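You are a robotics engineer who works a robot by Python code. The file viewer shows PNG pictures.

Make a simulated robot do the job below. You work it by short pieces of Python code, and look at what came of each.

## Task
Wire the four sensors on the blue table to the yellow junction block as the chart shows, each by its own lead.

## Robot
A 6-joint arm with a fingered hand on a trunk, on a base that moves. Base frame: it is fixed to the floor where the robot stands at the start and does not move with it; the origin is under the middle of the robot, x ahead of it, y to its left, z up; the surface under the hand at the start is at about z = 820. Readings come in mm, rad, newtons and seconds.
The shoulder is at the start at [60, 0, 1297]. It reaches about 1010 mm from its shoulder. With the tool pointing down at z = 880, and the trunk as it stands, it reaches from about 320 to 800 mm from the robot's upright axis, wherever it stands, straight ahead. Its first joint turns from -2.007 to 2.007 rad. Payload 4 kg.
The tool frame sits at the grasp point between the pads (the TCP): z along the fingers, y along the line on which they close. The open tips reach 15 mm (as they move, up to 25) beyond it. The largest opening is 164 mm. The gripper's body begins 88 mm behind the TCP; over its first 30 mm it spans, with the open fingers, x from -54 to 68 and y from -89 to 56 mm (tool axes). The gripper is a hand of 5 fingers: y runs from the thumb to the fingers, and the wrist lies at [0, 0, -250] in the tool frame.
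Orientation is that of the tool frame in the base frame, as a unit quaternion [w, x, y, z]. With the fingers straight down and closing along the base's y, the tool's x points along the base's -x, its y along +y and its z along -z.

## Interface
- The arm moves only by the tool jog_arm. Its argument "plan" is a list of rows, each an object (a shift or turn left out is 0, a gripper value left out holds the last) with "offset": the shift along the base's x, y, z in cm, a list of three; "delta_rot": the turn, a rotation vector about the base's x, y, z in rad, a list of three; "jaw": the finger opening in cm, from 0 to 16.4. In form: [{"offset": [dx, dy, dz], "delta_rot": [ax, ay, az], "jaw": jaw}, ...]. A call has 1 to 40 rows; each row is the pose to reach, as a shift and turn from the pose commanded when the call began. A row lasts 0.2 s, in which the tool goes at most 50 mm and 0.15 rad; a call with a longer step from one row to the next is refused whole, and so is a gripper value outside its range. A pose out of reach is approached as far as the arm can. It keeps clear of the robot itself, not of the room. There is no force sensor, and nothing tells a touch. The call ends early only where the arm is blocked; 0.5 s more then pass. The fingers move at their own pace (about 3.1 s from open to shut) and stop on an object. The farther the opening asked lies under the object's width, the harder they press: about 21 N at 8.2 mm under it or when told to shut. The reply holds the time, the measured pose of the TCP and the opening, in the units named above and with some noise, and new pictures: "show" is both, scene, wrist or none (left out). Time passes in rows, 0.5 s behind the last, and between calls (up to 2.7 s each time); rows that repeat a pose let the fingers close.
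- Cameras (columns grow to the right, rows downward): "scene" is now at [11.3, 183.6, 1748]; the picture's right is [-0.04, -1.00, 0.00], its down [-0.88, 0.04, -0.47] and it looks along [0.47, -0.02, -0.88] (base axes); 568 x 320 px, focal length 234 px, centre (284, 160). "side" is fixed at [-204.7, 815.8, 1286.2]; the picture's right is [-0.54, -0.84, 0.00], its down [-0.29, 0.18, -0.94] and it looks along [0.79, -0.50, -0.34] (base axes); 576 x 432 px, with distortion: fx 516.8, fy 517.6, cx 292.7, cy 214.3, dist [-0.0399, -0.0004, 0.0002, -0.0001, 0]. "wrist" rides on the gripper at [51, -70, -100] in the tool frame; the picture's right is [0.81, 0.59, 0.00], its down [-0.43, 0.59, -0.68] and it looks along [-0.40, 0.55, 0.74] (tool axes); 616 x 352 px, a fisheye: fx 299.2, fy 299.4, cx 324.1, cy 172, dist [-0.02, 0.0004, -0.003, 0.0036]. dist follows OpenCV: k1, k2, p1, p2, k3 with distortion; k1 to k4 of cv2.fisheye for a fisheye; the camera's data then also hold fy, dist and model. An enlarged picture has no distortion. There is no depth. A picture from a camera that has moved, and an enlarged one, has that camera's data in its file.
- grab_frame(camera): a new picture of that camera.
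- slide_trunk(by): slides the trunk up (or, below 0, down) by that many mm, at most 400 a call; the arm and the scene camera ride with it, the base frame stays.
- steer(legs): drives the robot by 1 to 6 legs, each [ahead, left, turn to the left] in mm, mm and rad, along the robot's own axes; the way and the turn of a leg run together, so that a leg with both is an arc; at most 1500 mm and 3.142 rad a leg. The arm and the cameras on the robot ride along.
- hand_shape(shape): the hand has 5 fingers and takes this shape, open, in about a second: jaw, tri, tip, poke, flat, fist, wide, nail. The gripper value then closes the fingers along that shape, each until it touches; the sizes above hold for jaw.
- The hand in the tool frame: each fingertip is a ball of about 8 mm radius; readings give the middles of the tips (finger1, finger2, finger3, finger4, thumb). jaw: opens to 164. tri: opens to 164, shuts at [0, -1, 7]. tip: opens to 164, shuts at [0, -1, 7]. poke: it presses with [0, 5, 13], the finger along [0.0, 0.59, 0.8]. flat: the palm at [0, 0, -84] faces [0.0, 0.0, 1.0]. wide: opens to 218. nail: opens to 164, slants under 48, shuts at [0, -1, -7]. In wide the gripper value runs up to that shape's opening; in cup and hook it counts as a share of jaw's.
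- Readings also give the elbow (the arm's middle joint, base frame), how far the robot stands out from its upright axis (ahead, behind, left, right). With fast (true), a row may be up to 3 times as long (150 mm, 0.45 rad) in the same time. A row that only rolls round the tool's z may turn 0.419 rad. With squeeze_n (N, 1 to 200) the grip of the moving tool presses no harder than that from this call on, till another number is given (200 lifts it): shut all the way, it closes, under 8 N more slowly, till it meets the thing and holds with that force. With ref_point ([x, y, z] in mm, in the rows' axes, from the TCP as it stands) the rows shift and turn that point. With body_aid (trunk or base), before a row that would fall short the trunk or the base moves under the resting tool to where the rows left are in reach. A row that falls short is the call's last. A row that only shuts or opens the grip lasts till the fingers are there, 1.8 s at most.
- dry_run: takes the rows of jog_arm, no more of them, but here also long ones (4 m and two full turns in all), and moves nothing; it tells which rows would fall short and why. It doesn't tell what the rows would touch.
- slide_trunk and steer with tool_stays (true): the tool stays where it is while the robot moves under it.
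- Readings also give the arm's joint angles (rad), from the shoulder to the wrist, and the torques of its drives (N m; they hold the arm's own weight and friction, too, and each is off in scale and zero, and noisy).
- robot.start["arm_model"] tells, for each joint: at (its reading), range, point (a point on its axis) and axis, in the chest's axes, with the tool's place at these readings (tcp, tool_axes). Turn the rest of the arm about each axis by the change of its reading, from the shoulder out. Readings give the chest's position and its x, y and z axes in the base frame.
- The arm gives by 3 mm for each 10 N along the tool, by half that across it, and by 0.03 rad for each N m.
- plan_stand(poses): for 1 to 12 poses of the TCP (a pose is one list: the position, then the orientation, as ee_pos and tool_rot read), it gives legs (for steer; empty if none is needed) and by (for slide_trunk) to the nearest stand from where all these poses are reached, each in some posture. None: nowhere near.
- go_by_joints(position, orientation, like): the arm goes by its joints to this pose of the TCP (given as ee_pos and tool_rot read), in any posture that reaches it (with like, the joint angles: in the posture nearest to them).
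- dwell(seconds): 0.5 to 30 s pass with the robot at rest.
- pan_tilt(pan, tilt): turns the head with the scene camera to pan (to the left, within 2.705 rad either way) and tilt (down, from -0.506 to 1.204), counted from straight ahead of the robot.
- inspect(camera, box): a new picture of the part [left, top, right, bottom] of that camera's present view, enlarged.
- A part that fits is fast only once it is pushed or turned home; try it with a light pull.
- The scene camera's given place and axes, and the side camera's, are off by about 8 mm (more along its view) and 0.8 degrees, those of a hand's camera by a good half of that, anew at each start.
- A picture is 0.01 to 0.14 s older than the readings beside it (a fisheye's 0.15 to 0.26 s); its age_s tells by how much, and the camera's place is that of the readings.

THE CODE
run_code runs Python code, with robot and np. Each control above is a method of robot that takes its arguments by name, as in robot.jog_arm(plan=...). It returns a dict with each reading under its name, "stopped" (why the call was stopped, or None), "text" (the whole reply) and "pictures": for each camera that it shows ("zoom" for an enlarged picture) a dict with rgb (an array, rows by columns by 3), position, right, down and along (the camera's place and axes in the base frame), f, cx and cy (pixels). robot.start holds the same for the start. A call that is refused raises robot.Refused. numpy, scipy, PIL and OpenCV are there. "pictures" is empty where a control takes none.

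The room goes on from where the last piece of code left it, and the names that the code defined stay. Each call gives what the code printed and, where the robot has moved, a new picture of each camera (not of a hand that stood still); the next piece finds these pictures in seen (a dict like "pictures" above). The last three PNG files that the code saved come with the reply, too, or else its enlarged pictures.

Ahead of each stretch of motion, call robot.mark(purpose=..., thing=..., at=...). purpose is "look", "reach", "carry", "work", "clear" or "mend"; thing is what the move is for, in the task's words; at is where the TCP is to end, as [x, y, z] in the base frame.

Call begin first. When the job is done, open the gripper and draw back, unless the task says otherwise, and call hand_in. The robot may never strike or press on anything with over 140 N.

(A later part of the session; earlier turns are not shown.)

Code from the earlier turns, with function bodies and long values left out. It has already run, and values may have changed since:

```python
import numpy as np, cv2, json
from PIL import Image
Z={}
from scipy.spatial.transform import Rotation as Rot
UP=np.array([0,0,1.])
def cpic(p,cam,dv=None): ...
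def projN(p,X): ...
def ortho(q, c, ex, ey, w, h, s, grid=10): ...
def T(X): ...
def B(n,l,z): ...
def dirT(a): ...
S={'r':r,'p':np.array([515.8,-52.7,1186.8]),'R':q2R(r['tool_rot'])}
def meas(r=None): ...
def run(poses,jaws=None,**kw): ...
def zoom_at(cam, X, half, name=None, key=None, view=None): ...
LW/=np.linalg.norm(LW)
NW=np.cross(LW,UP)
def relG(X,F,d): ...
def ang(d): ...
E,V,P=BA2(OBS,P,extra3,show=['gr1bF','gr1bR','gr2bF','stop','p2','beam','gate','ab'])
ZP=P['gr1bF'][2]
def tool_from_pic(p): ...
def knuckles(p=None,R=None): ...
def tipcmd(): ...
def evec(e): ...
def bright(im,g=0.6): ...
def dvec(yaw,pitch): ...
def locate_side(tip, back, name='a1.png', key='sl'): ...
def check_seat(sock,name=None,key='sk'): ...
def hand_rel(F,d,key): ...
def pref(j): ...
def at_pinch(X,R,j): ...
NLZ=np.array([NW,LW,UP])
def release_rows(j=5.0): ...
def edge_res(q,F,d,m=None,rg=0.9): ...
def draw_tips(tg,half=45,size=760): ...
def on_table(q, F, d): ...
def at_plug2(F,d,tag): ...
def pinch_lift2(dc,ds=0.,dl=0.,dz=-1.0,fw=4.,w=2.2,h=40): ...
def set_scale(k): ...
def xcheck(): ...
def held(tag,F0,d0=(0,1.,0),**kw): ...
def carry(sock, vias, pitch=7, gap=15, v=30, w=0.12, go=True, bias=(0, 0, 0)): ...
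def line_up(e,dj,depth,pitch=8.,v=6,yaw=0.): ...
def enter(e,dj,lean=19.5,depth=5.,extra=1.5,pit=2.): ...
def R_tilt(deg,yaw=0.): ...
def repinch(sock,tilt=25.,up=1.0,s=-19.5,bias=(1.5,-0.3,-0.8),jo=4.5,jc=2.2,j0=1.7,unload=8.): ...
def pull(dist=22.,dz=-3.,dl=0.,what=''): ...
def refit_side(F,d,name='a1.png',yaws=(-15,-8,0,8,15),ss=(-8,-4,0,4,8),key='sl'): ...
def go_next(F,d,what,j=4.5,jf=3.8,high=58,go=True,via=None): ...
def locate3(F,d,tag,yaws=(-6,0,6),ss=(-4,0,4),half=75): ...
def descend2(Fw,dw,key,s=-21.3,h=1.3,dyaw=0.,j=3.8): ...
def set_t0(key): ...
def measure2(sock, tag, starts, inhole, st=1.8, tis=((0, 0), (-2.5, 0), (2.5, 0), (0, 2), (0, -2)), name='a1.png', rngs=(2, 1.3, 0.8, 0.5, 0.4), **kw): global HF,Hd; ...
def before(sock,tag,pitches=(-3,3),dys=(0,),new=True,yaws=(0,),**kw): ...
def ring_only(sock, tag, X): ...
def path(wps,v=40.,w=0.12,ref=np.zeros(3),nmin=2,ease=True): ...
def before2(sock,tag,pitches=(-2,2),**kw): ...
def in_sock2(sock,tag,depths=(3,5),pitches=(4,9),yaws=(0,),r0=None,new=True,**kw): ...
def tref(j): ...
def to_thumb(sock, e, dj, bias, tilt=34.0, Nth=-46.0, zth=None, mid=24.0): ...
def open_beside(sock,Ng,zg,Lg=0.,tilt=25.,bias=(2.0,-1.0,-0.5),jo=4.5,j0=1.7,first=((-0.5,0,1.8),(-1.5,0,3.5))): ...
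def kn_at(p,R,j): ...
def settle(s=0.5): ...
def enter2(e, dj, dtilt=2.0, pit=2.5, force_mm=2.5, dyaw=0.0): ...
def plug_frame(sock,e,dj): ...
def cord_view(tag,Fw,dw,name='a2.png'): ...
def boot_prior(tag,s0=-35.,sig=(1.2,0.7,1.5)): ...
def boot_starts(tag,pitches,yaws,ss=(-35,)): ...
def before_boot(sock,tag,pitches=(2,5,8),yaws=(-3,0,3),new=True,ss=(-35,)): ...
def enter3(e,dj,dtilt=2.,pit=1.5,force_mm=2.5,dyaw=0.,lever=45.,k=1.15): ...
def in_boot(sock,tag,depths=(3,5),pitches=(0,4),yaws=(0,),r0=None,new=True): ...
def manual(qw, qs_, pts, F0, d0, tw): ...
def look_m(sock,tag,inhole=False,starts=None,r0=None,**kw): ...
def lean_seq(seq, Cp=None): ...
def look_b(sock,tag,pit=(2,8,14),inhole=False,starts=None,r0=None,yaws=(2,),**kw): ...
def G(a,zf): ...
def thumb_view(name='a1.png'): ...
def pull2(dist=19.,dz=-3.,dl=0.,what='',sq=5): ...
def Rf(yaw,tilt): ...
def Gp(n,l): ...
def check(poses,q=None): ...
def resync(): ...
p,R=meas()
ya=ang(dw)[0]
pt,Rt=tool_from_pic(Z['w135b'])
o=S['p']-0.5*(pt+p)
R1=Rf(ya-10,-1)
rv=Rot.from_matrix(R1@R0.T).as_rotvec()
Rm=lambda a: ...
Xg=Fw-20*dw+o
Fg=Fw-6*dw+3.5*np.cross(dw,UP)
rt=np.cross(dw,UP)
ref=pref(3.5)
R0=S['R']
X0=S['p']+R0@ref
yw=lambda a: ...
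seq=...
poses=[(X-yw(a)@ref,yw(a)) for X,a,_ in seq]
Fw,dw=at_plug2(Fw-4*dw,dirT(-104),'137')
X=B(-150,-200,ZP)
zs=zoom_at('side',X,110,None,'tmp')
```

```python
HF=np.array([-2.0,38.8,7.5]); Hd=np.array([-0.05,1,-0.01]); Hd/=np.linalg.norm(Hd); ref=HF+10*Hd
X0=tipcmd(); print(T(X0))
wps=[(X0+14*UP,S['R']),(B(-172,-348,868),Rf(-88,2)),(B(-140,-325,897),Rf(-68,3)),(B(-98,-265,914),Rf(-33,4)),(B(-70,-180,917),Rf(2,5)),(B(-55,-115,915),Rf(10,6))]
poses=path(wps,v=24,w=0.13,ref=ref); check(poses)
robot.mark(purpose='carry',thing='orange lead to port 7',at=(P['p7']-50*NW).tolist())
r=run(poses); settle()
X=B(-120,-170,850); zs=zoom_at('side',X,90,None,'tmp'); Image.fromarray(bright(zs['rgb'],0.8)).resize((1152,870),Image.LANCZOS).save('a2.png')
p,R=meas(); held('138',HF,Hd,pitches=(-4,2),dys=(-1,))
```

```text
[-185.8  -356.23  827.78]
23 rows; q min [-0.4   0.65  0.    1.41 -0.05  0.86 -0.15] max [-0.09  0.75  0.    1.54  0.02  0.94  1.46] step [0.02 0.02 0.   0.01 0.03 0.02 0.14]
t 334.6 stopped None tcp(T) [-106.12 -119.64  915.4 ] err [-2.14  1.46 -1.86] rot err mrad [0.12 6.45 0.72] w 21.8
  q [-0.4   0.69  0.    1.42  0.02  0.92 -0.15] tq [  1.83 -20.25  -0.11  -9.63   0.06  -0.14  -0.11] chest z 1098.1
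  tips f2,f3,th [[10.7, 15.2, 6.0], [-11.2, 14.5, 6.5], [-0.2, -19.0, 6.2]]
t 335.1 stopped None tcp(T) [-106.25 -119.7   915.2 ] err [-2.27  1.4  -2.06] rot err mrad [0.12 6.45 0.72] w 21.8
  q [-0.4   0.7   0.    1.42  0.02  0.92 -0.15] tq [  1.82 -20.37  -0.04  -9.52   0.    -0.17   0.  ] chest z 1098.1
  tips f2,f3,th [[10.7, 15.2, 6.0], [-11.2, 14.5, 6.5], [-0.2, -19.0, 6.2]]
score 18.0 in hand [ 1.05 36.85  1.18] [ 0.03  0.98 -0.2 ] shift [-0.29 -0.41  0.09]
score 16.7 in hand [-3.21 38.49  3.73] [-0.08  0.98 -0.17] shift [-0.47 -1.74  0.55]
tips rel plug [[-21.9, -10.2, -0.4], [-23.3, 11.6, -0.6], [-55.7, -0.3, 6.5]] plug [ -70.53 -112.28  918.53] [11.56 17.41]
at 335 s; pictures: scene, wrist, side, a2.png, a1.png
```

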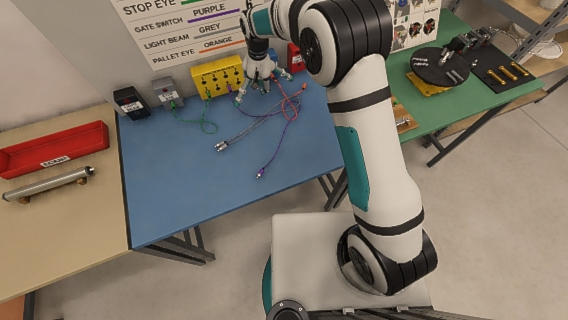

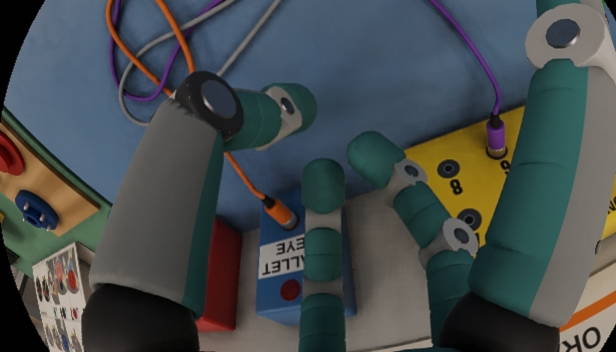

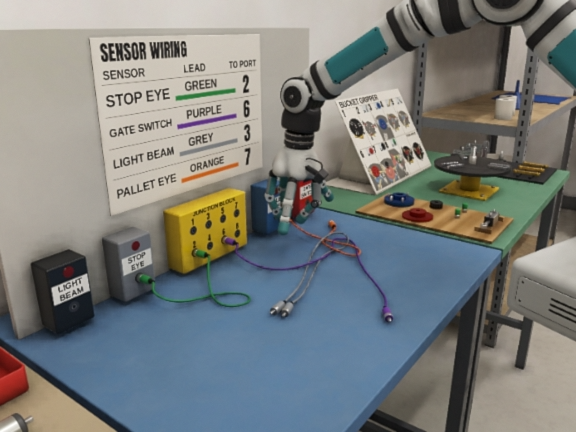

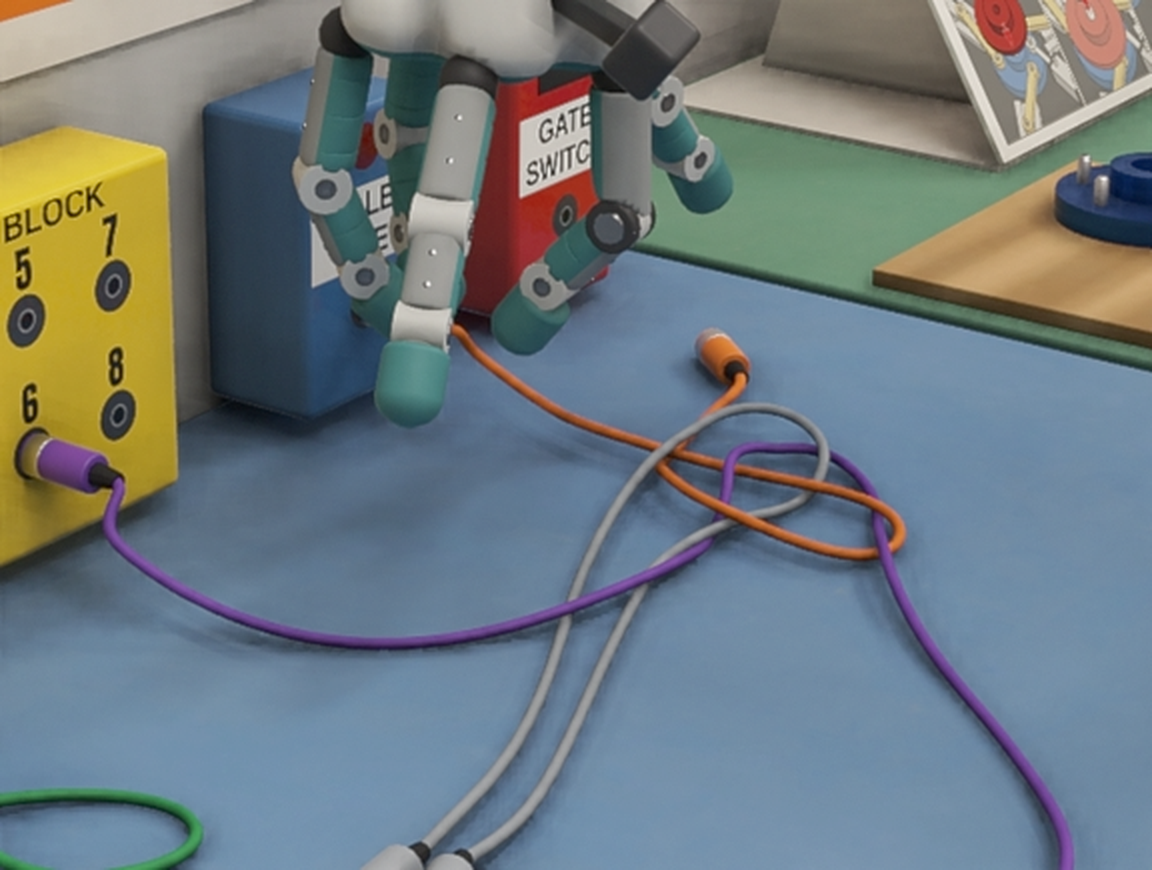

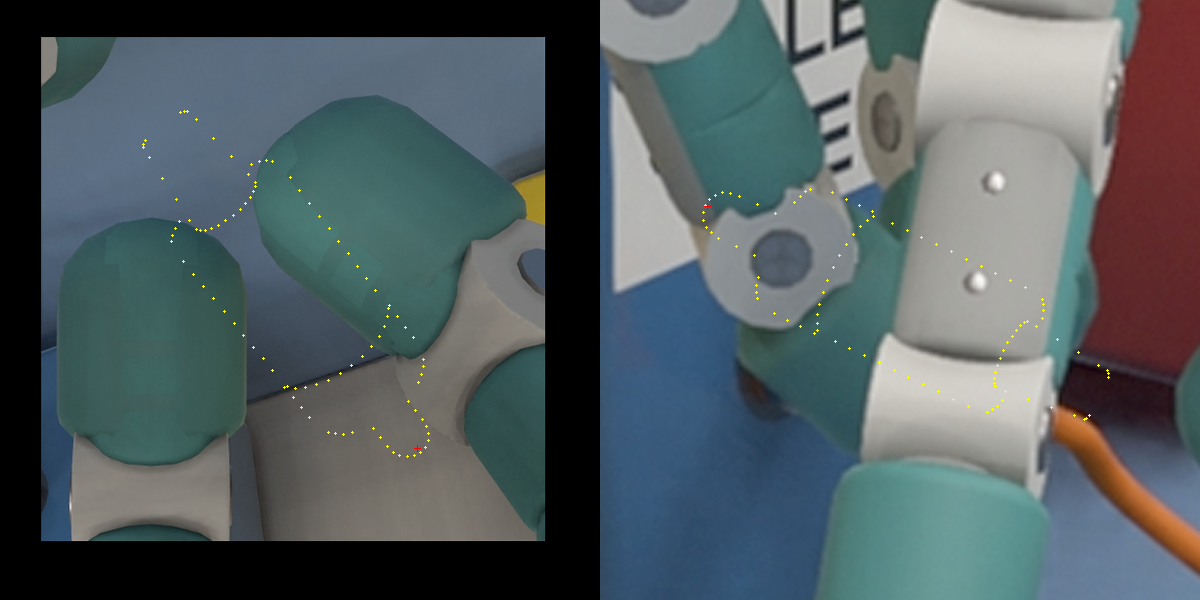

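```python
X=B(-150,-235,ZP)
zs=zoom_at('side',X,60,None,'s139'); zc=zoom_at('scene',X,44,None,'c139')
Image.fromarray(bright(zs['rgb'],0.8)).resize((1152,870),Image.LANCZOS).save('a1.png')
im=ortho(cpic(zc,'scene'),B(-160,-230,ZP-3),-LW,-NW,260,220,4.5,grid=20); Image.fromarray(bright(im,0.8)).save('a2.png')
```

```text
at 335 s; pictures: a1.png, a2.png
```

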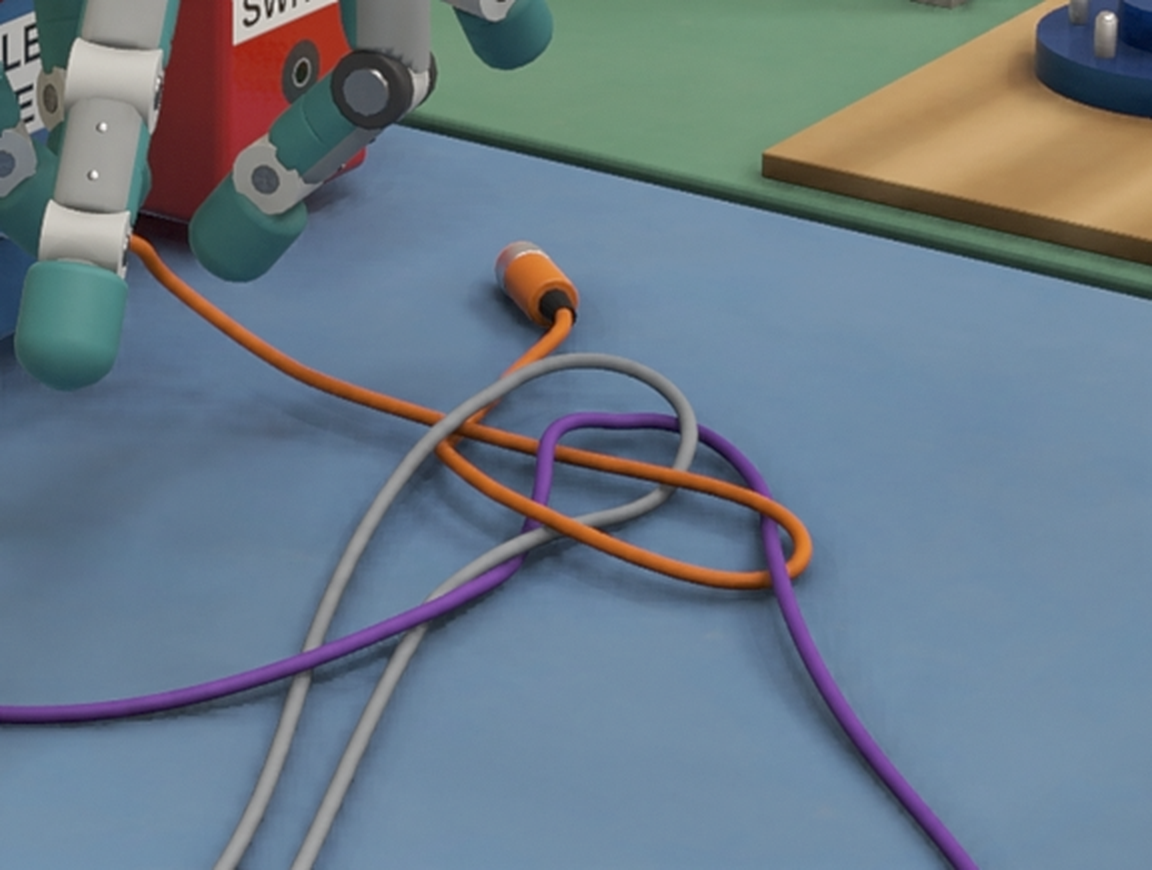

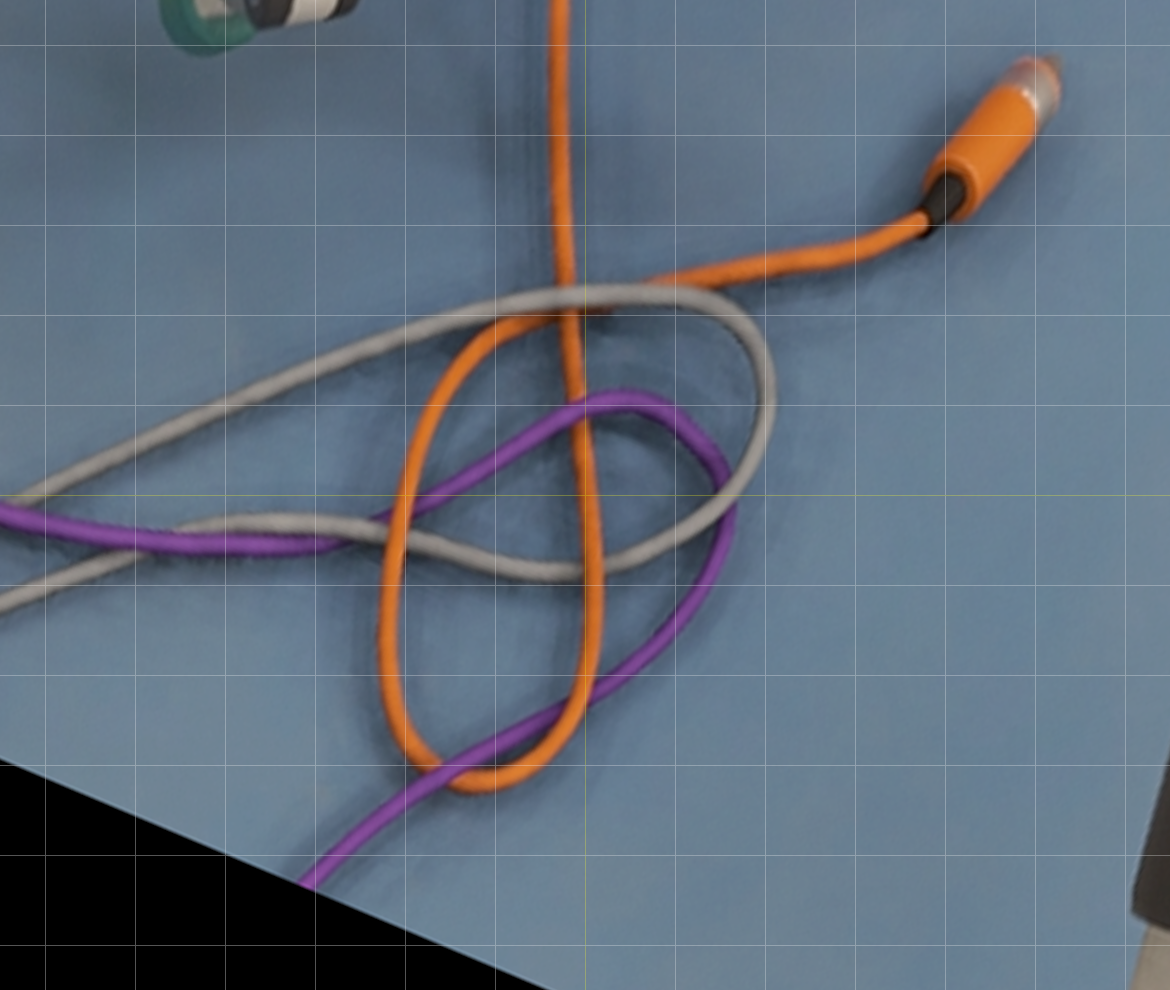

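```python
psd=cpic(robot.start['pictures']['side'],'side')
Fa,da=locate_side(tuple(projN(psd,B(-62,-336,ZP))),tuple(projN(psd,B(-100,-306,ZP))),name='a2.png'); ya=ang(da)[0]
ref=pref(4.1); R1=Rf(ya+7,-1); Xg=Fa-20*da-evec((0.5,0.0,0)); Xg[2]=ZP+16
X0=S['p']+S['R']@ref
wps=[(B(-92,-200,908),Rf(-8,3)),(B(-90,-285,880),Rf(ya+10,0)),(Xg+12*UP,R1),(Xg,R1)]
poses=path(wps,v=38,w=0.13,ref=ref); check(poses)
robot.mark(purpose='mend',thing='orange plug that slipped out on the way to port 7',at=poses[-1][0].tolist())
r=run(poses,[4.1]+[None]*(len(poses)-1),squeeze_n=8); settle()
Fw,dw=locate3(Fa,da,'140',yaws=(-5,0,5),ss=(-3,0,3)); hand_rel(Fw,dw,'w140')
```

```text
score 61 [ -75.35 -325.79  827.47] [-40.6   0. ]
10 rows; q min [-0.38  0.7   0.    1.23 -0.    0.93 -0.1 ] max [-0.13  0.91  0.    1.42  0.01  1.05  0.35] step [0.04 0.05 0.   0.05 0.01 0.02 0.11]
t 337.5 stopped None tcp(T) [-113.87 -299.98  850.1 ] err [-3.8   0.15 -0.57] rot err mrad [-4.76  0.16  3.12] w 40.9
  q [-0.13  0.9   0.    1.25  0.    1.01  0.35] tq [  1.6  -22.67   0.17  -9.19   0.01  -0.08  -0.04] chest z 1097.8
  tips f2,f3,th [[17.5, 23.7, 6.5], [-17.0, 23.5, 7.2], [-0.5, -26.9, 5.9]]
t 338.0 stopped None tcp(T) [-112.36 -300.23  849.6 ] err [-2.29 -0.1  -1.07] rot err mrad [-4.74  0.15  4.68] w 40.9
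  q [-0.13  0.9   0.    1.25  0.    1.01  0.35] tq [  1.49 -22.77   0.03  -9.97  -0.07   0.07  -0.08] chest z 1097.8
  tips f2,f3,th [[17.5, 23.7, 6.5], [-17.0, 23.5, 7.2], [-0.5, -26.9, 5.9]]
score 61 free dz 0.6
wrist [ -74.2  -323.58  827.47] [-39.55   0.  ] rel guess [-0.57 -2.43 -0.  ] picture-command [-1.35  2.71 -1.1 ] picture-reading [ 0.94  2.81 -0.03]
tips rel plug (s,right,up) [[-23.8, -16.3, 15.1], [-20.3, 18.0, 14.6], [-72.2, 6.9, 16.7]] in hand [-1.16 45.86 21.3 ] [-0.11  0.99 -0.02]
at 338 s; pictures: scene, wrist, side, a2.png, a1.png
```

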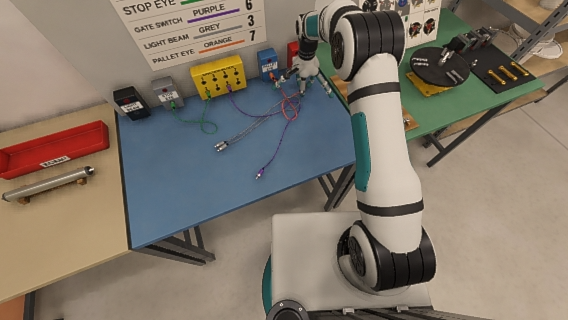

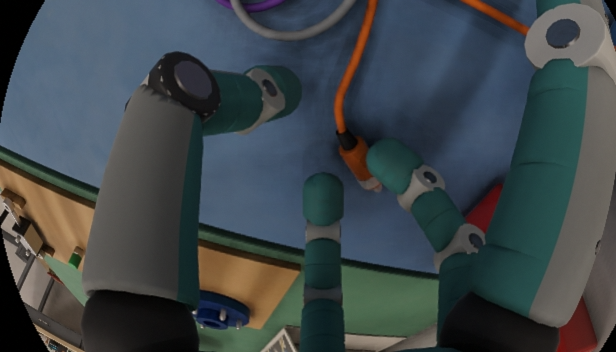

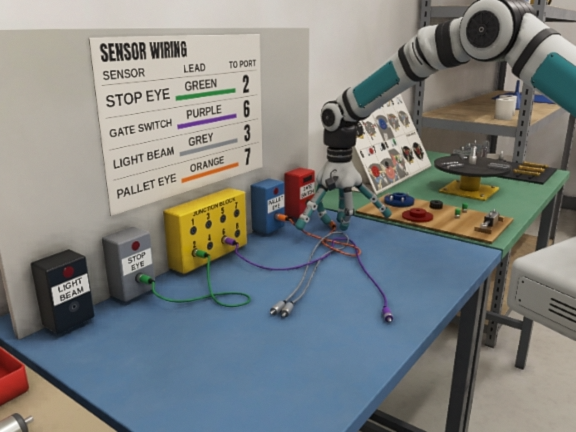

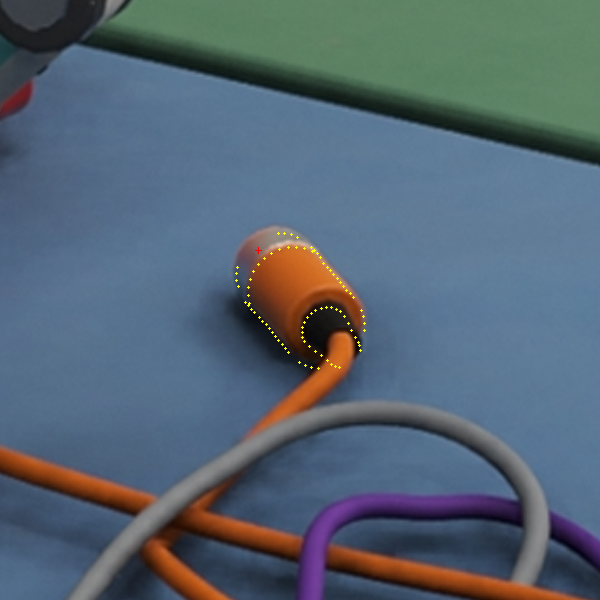

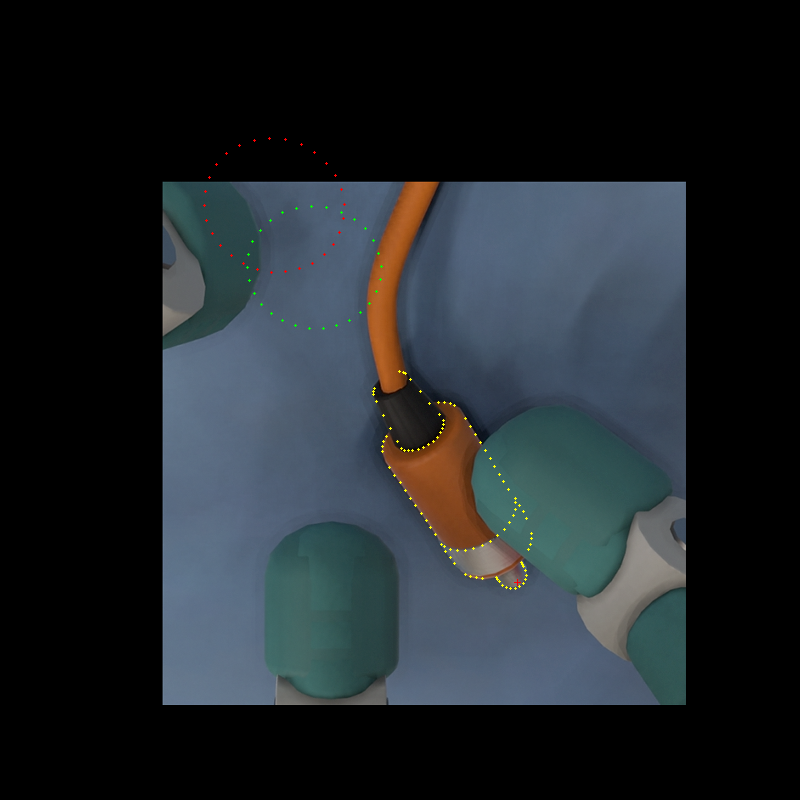

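```python
pc,Rc=resync(); print('bookkeeping error',NLZ@(S['p']-pc),(1000*Rot.from_matrix(S['R']@Rc.T).as_rotvec()).round(1)); S['p'],S['R']=pc,Rc
def down_pinch(Fw,dw,key,j=4.1,jc=1.9,s_c=-22.5,sq=5,dyaw=0.,press=0.6):
    # from the hover: down to the table with the tips placed so that they meet the body at s_c, then close with the hand at rest
    pt,Rt=tool_from_pic(Z[key]); ft=np.array(S['r']['fingertips']); pr=(ft[1]+ft[2])/2; rel=relG(pt+Rt@pr,Fw,dw); rt=np.cross(dw,UP)
    zr=0.5*((pt+Rt@pref(j))[2]+(meas()[0]+meas()[1]@pref(j))[2])
    mv=(s_c+(pr[1]-20.4)-rel[0])*dw-rel[1]*rt+(829.0-press-zr)*UP; print('move',relG(mv,0*mv,dw))
    X0=S['p']+S['R']@pref(j); R0=S['R']; yw=lambda a:Rot.from_rotvec(UP*np.radians(a*dyaw)).as_matrix()@R0; h=mv-mv[2]*UP
    poses=[at_pinch(X0+a*h+b*mv[2]*UP,yw(a),j) for a,b in ((0.6,0.12),(1,0.45),(1,0.8),(1,0.97),(1,1),(1,1),(1,1))]; check(poses)
    return run(poses,[None]*5+[jc,None],squeeze_n=sq)
r=down_pinch(Fw,dw,'w140',dyaw=-2); settle()
Fw,dw=at_plug2(Fw-5*dw,dw,'141'); print(T(Fw),ang(dw))
```

```text
cmd-meas [0.94 1.36 0.31] [ 3.7 -3.1 -5.8] resid 0.89
bookkeeping error [ 1.35 -1.26  0.75] [1.1 2.9 1.1]
move [  2.74  -0.84 -13.99]
7 rows; q min [-0.13  0.91  0.    1.23  0.01  1.    0.38] max [-0.13  0.93  0.    1.24  0.01  1.01  0.39] step [0.   0.01 0.   0.01 0.   0.01 0.01]
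t 344.3 stopped None tcp(T) [-108.   -298.89  835.3 ] err [ 0.33  0.42 -0.62] rot err mrad [3.7  6.49 3.47] w 24.7
  q [-0.13  0.93  0.    1.23  0.01  1.    0.38] tq [  1.59 -23.47  -0.06  -9.51  -0.04  -0.08  -0.02] chest z 1097.8
  tips f2,f3,th [[12.5, 14.9, 5.5], [-13.1, 13.5, 6.5], [-0.2, -15.1, 4.1]]
t 344.8 stopped None tcp(T) [-108.   -298.89  835.3 ] err [ 0.33  0.42 -0.62] rot err mrad [3.7  6.49 3.47] w 24.7
  q [-0.13  0.93  0.    1.23  0.01  1.    0.38] tq [  1.09 -23.13   0.38  -8.99   0.01   0.02   0.  ] chest z 1097.8
  tips f2,f3,th [[12.5, 14.9, 5.5], [-13.1, 13.5, 6.5], [-0.2, -15.1, 4.1]]
score 51 free dz 0.5
tips rel plug (s,right,up) [[-22.8, -13.6, 2.2], [-21.6, 12.0, 1.2], [-51.3, 2.0, 4.2]] in hand [-3.34 36.25  7.27] [-0.1   0.99 -0.02]
reading: tips rel side estimate [[-22.9, -11.0, 2.0], [-22.5, 14.6, 1.0], [-51.9, 3.8, 4.1]]
[ -79.15 -322.66  827.47] [-41.25   0.  ]
at 345 s; pictures: scene, wrist, side, a1.png
```

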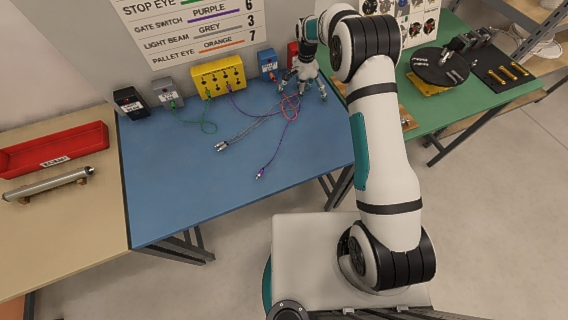

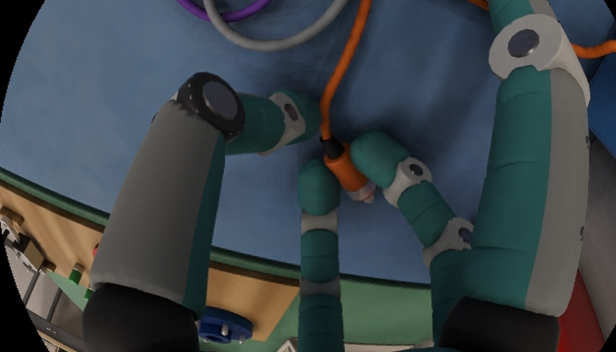

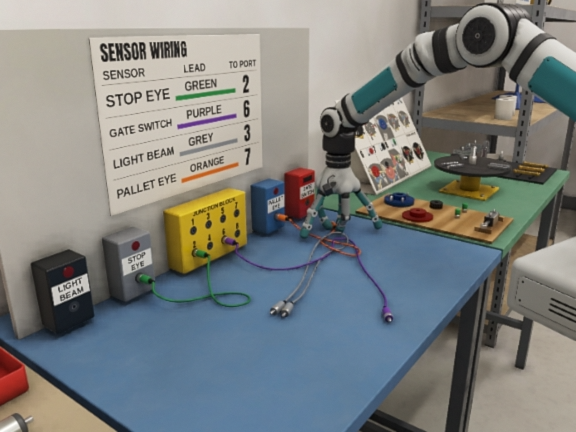

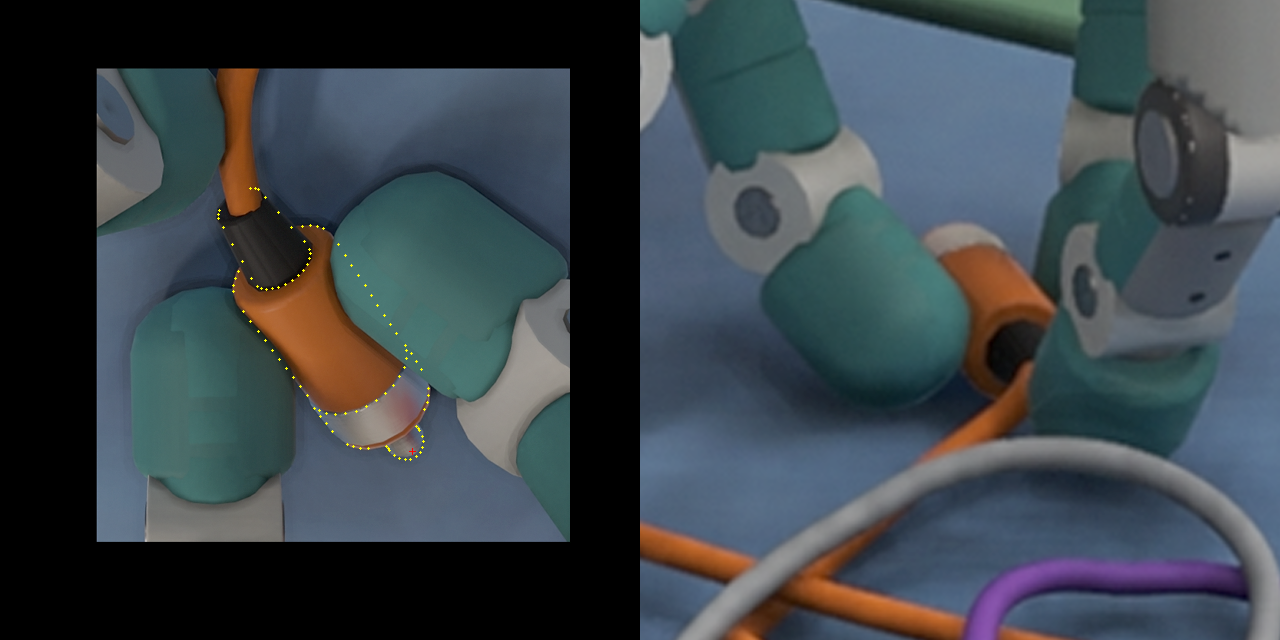

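```python
ref=pref(2.0); X0=S['p']+S['R']@ref; zt=X0[2]; print(T(X0))
wps=[(X0+10*UP+2*LW,S['R']),(B(-90,-275,zt+26),Rf(-14,-1)),(B(-92,-215,zt+34),Rf(15,-1)),(B(-100,-140,zt+30),Rf(38,-1)),(B(-108,-70,zt+27),Rf(43,-1)),(B(-114,-10,zt+26),Rf(48,-1)),(B(-118,35,zt+26),Rf(50,-1))]
poses=path(wps,v=19,w=0.12,ref=ref); check(poses)
print([T(p+R@np.array([-112,-36.5,-11.])).round(0).tolist() for p,R in poses[10::2]])
robot.mark(purpose='carry',thing='orange lead to port 7, drawing slack out of the tangle',at=poses[-1][0].tolist())
r0=S['r']; r=run(poses,squeeze_n=7); settle()
X=B(-130,-110,840); zs=zoom_at('side',X,100,None,'tmp'); Image.fromarray(bright(zs['rgb'],0.8)).resize((1152,870),Image.LANCZOS).save('a2.png')
held('142',np.array([-1.5,36.2,7.3]),np.array([-0.03,1,-0.02]),pitches=(-6,0),dys=(-3,1))
```

```text
[ -96.64 -307.7   828.91]
28 rows; q min [-0.64  0.82  0.    1.23 -0.01  0.98 -0.65] max [-0.14  0.92  0.    1.35  0.01  1.04  0.39] step [0.03 0.01 0.   0.01 0.   0.01 0.1 ]
[[-110.0, -334.0, 882.0], [-84.0, -298.0, 880.0], [-71.0, -256.0, 877.0], [-69.0, -217.0, 876.0], [-68.0, -181.0, 874.0], [-66.0, -147.0, 874.0], [-65.0, -117.0, 874.0], [-64.0, -93.0, 874.0], [-65.0, -77.0, 874.0]]
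t 350.7 stopped None tcp(T) [-127.04   23.89  861.7 ] err [ 0.19 -0.11 -0.27] rot err mrad [-5.85  6.14 -1.1 ] w 22.7
  q [-0.64  0.85  0.    1.29 -0.01  1.02 -0.59] tq [  0.86 -21.85   0.14  -9.39   0.17   0.15  -0.06] chest z 1098.3
  tips f2,f3,th [[13.1, 13.8, 5.7], [-11.3, 11.6, 5.7], [0.2, -12.4, 4.5]]
t 351.2 stopped None tcp(T) [-127.02   23.66  861.6 ] err [ 0.22 -0.33 -0.37] rot err mrad [-5.85  6.14 -1.1 ] w 22.7
  q [-0.64  0.85  0.    1.29 -0.01  1.02 -0.59] tq [  1.03 -22.22   0.36  -9.34   0.11  -0.07  -0.07] chest z 1098.3
  tips f2,f3,th [[13.1, 13.8, 5.7], [-11.3, 11.6, 5.7], [0.2, -12.4, 4.5]]
score 70.8 in hand [-6.18 34.15  8.96] [-0.2   0.98  0.04] shift [ 0.15 -2.06  1.66]
score 69.8 in hand [-6.17 34.15  8.95] [-0.2   0.98  0.04] shift [ 0.18 -2.08  1.63]
score 27.7 in hand [ 0.56 31.95  2.2 ] [-0.04  1.   -0.04] shift [0.34 6.35 0.1 ]
tips rel plug [[-24.0, -14.7, 2.3], [-21.2, 9.6, 2.5], [-47.0, 3.2, 2.7]] plug [-101.4    46.53  850.63] [38.2  -3.63]
at 351 s; pictures: scene, wrist, side, a2.png, a1.png
```

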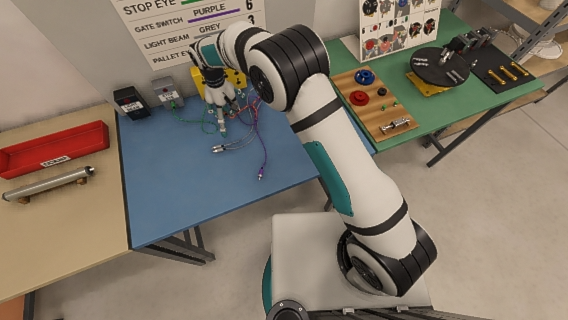

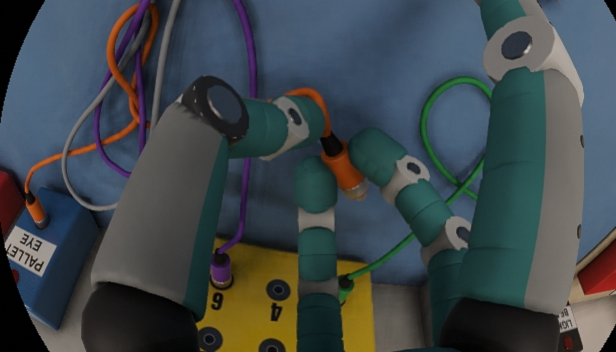

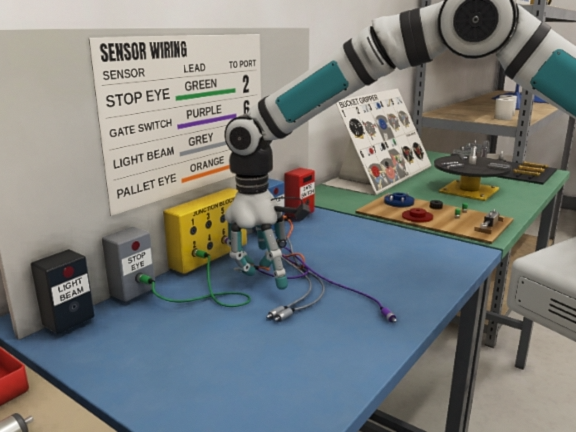

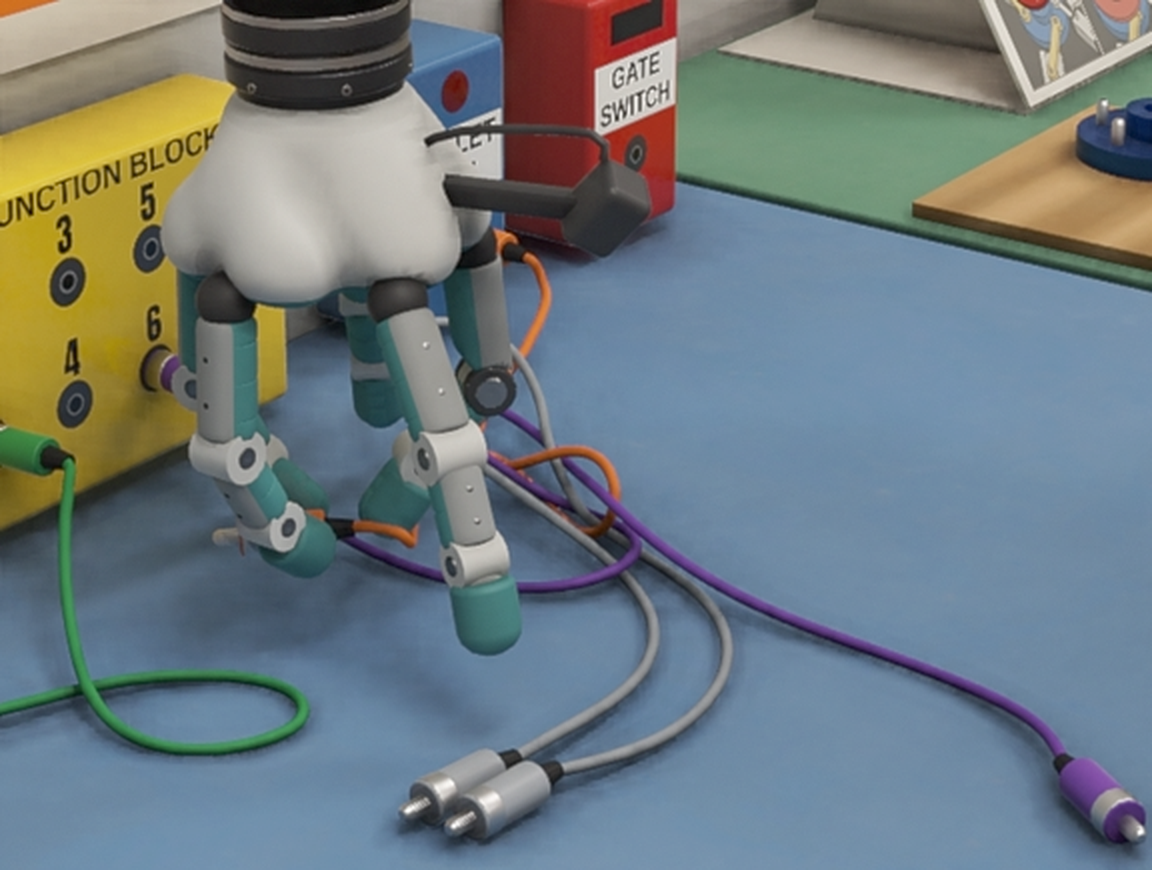

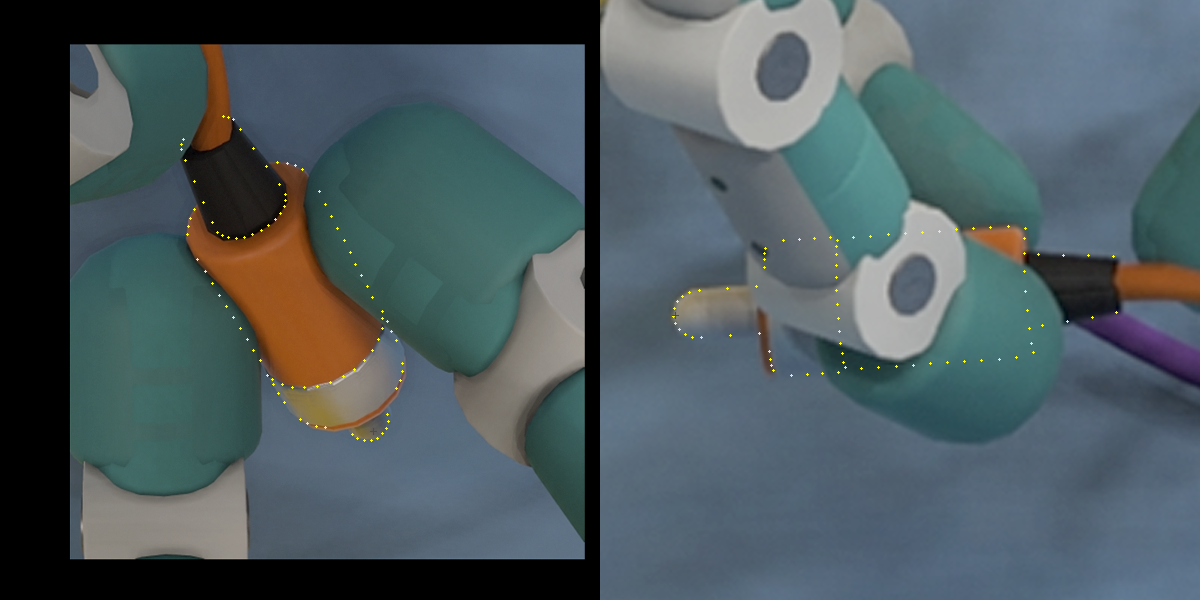

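```python
pw=robot.grab_frame(camera='wrist')['pictures']['wrist']
im=ortho(cpic(pw,'wrist'),B(-130,-70,ZP),-LW,-NW,320,260,3.5,grid=20); Image.fromarray(bright(im,0.75)).save('a1.png')
check_seat('pallet','a2.png');
```

```text
pallet score 40 depth 9.67 yaw,pitch [-4.49  1.47]
at 351 s; pictures: a1.png, a2.png
```

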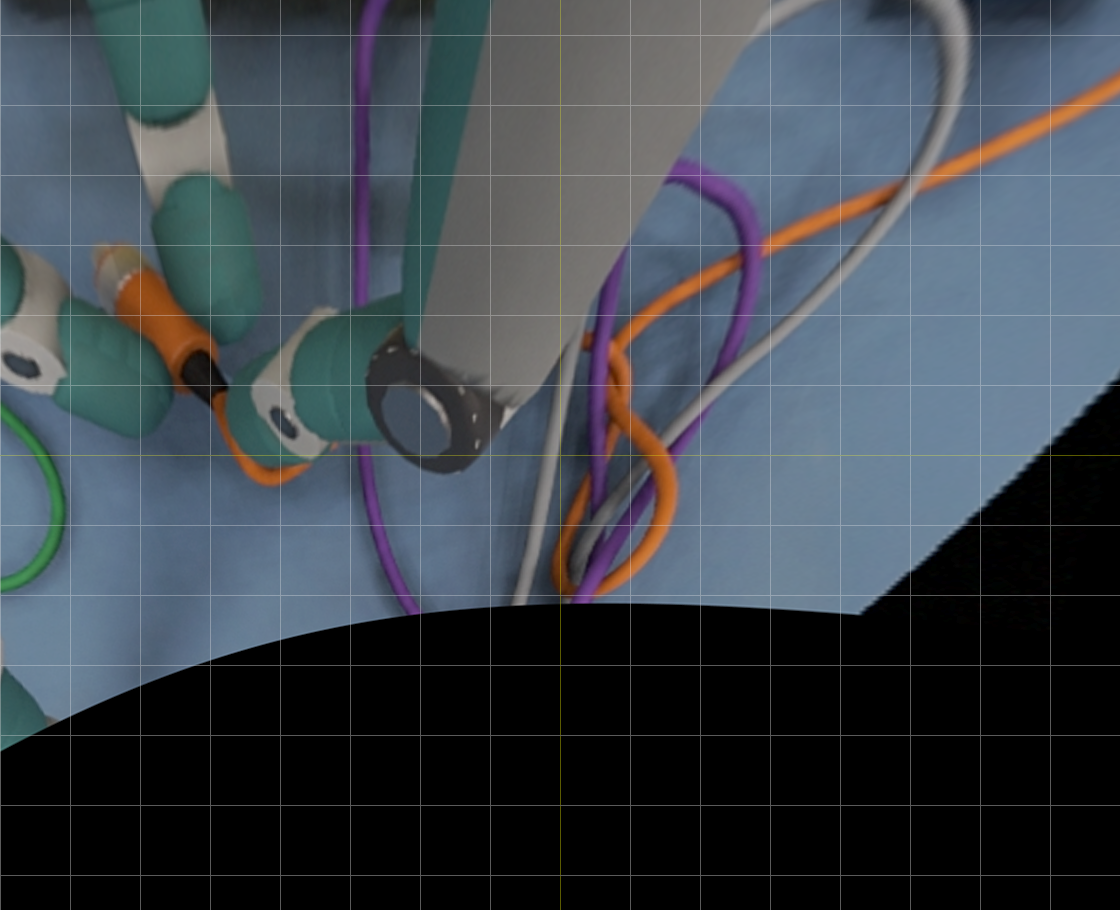

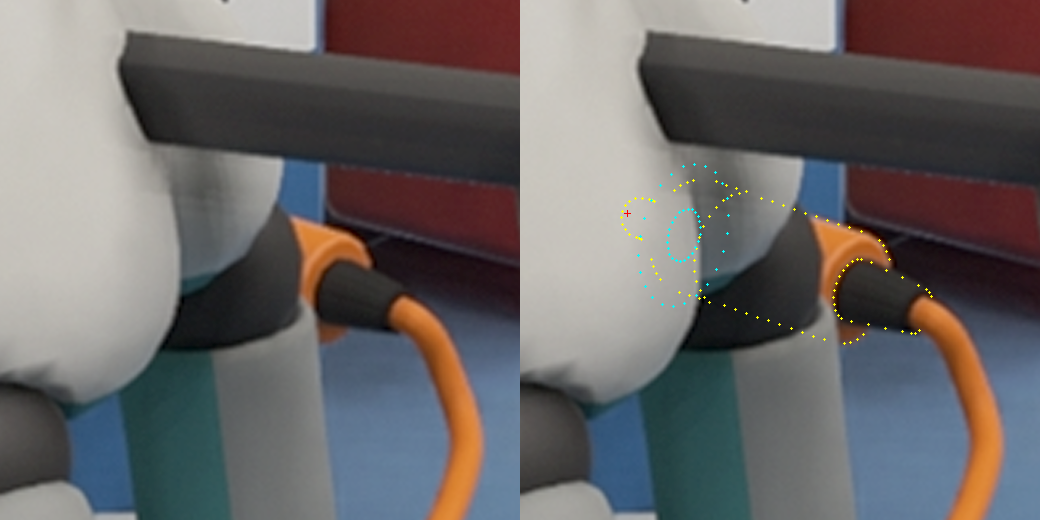

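```python
HF=np.array([-4.0,35.0,8.7]); Hd=np.array([-0.13,0.99,0.03]); Hd/=np.linalg.norm(Hd); ref=pref(2.0)
R1=Rf(6,8); Xg=P['p7']-10*NW-evec((1.5,-0.5,-0.4))-R1@(HF+10*Hd)+R1@ref; print(T(Xg))
wps=[(B(-108,-15,876),Rf(28,2)),(B(-78,-52,900),Rf(11,6)),(Xg,R1)]
poses=path(wps,v=20,w=0.12,ref=ref); check(poses); print(knuckles(*poses[-1]))
robot.mark(purpose='carry',thing='orange lead to port 7',at=poses[-1][0].tolist())
r=run(poses,squeeze_n=6); settle(); S['free']=S['r']
p,R=meas(); F0=p+R@HF+evec((1.2,-0.3,-0.2)); d0=R@Hd; y_,p_=ang(d0)
st=[(F0-23*d0+23*dvec(y_+b,p_+a),dvec(y_+b,p_+a)) for a,b in ((0,0),(0,7),(0,-5),(5,0),(5,7),(0,12))]
e,dj,t=look_m('p7','143',starts=st); thumb_view('a2.png')
```

```text
[-42.52 -61.19 911.12]
11 rows; q min [-0.63  0.76  0.    1.2  -0.01  0.93 -0.55] max [-0.49  0.84  0.    1.37  0.01  1.    0.02] step [0.02 0.02 0.   0.05 0.01 0.01 0.1 ]
[-12.75 -22.68 -34.74]
t 353.9 stopped None tcp(T) [-57.92 -62.98 915.6 ] err [-0.19 -0.2  -0.24] rot err mrad [-0.87  8.4   6.69] w 20.0
  q [-0.49  0.82  0.    1.21  0.    0.98  0.01] tq [  2.03 -23.39   0.58 -10.03  -0.06  -0.36  -0.04] chest z 1098.3
  tips f2,f3,th [[11.7, 14.7, 6.7], [-13.1, 15.1, 7.9], [0.8, -17.4, 6.5]]
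t 354.4 stopped None tcp(T) [-57.88 -62.89 915.6 ] err [-0.15 -0.1  -0.24] rot err mrad [-0.87  8.4   6.69] w 19.9
  q [-0.49  0.82  0.    1.21  0.    0.98  0.01] tq [  1.53 -23.77   0.21  -9.91  -0.02  -0.22   0.02] chest z 1098.3
  tips f2,f3,th [[11.4, 13.0, 7.7], [-12.1, 15.7, 7.4], [0.8, -17.4, 6.5]]
ring [1253.8    0.5    0.2]
score 112.4 tip-socket [-9.99  5.24  0.21] yaw,pitch [6.45 8.61] shift [-0.59  0.49  0.53]
in hand [-1.34 36.98  9.36] [ 0.    1.   -0.02] tips rel plug [[-23.9, -12.8, 2.1], [-21.3, 10.7, 2.3], [-54.3, -2.2, 3.8]]
knuckles [-10.87 -19.37 -30.44] tilt 8.0 true-cmd [-0.09  0.26  0.02]
at 354 s; pictures: scene, wrist, side, a1.png, a2.png
```

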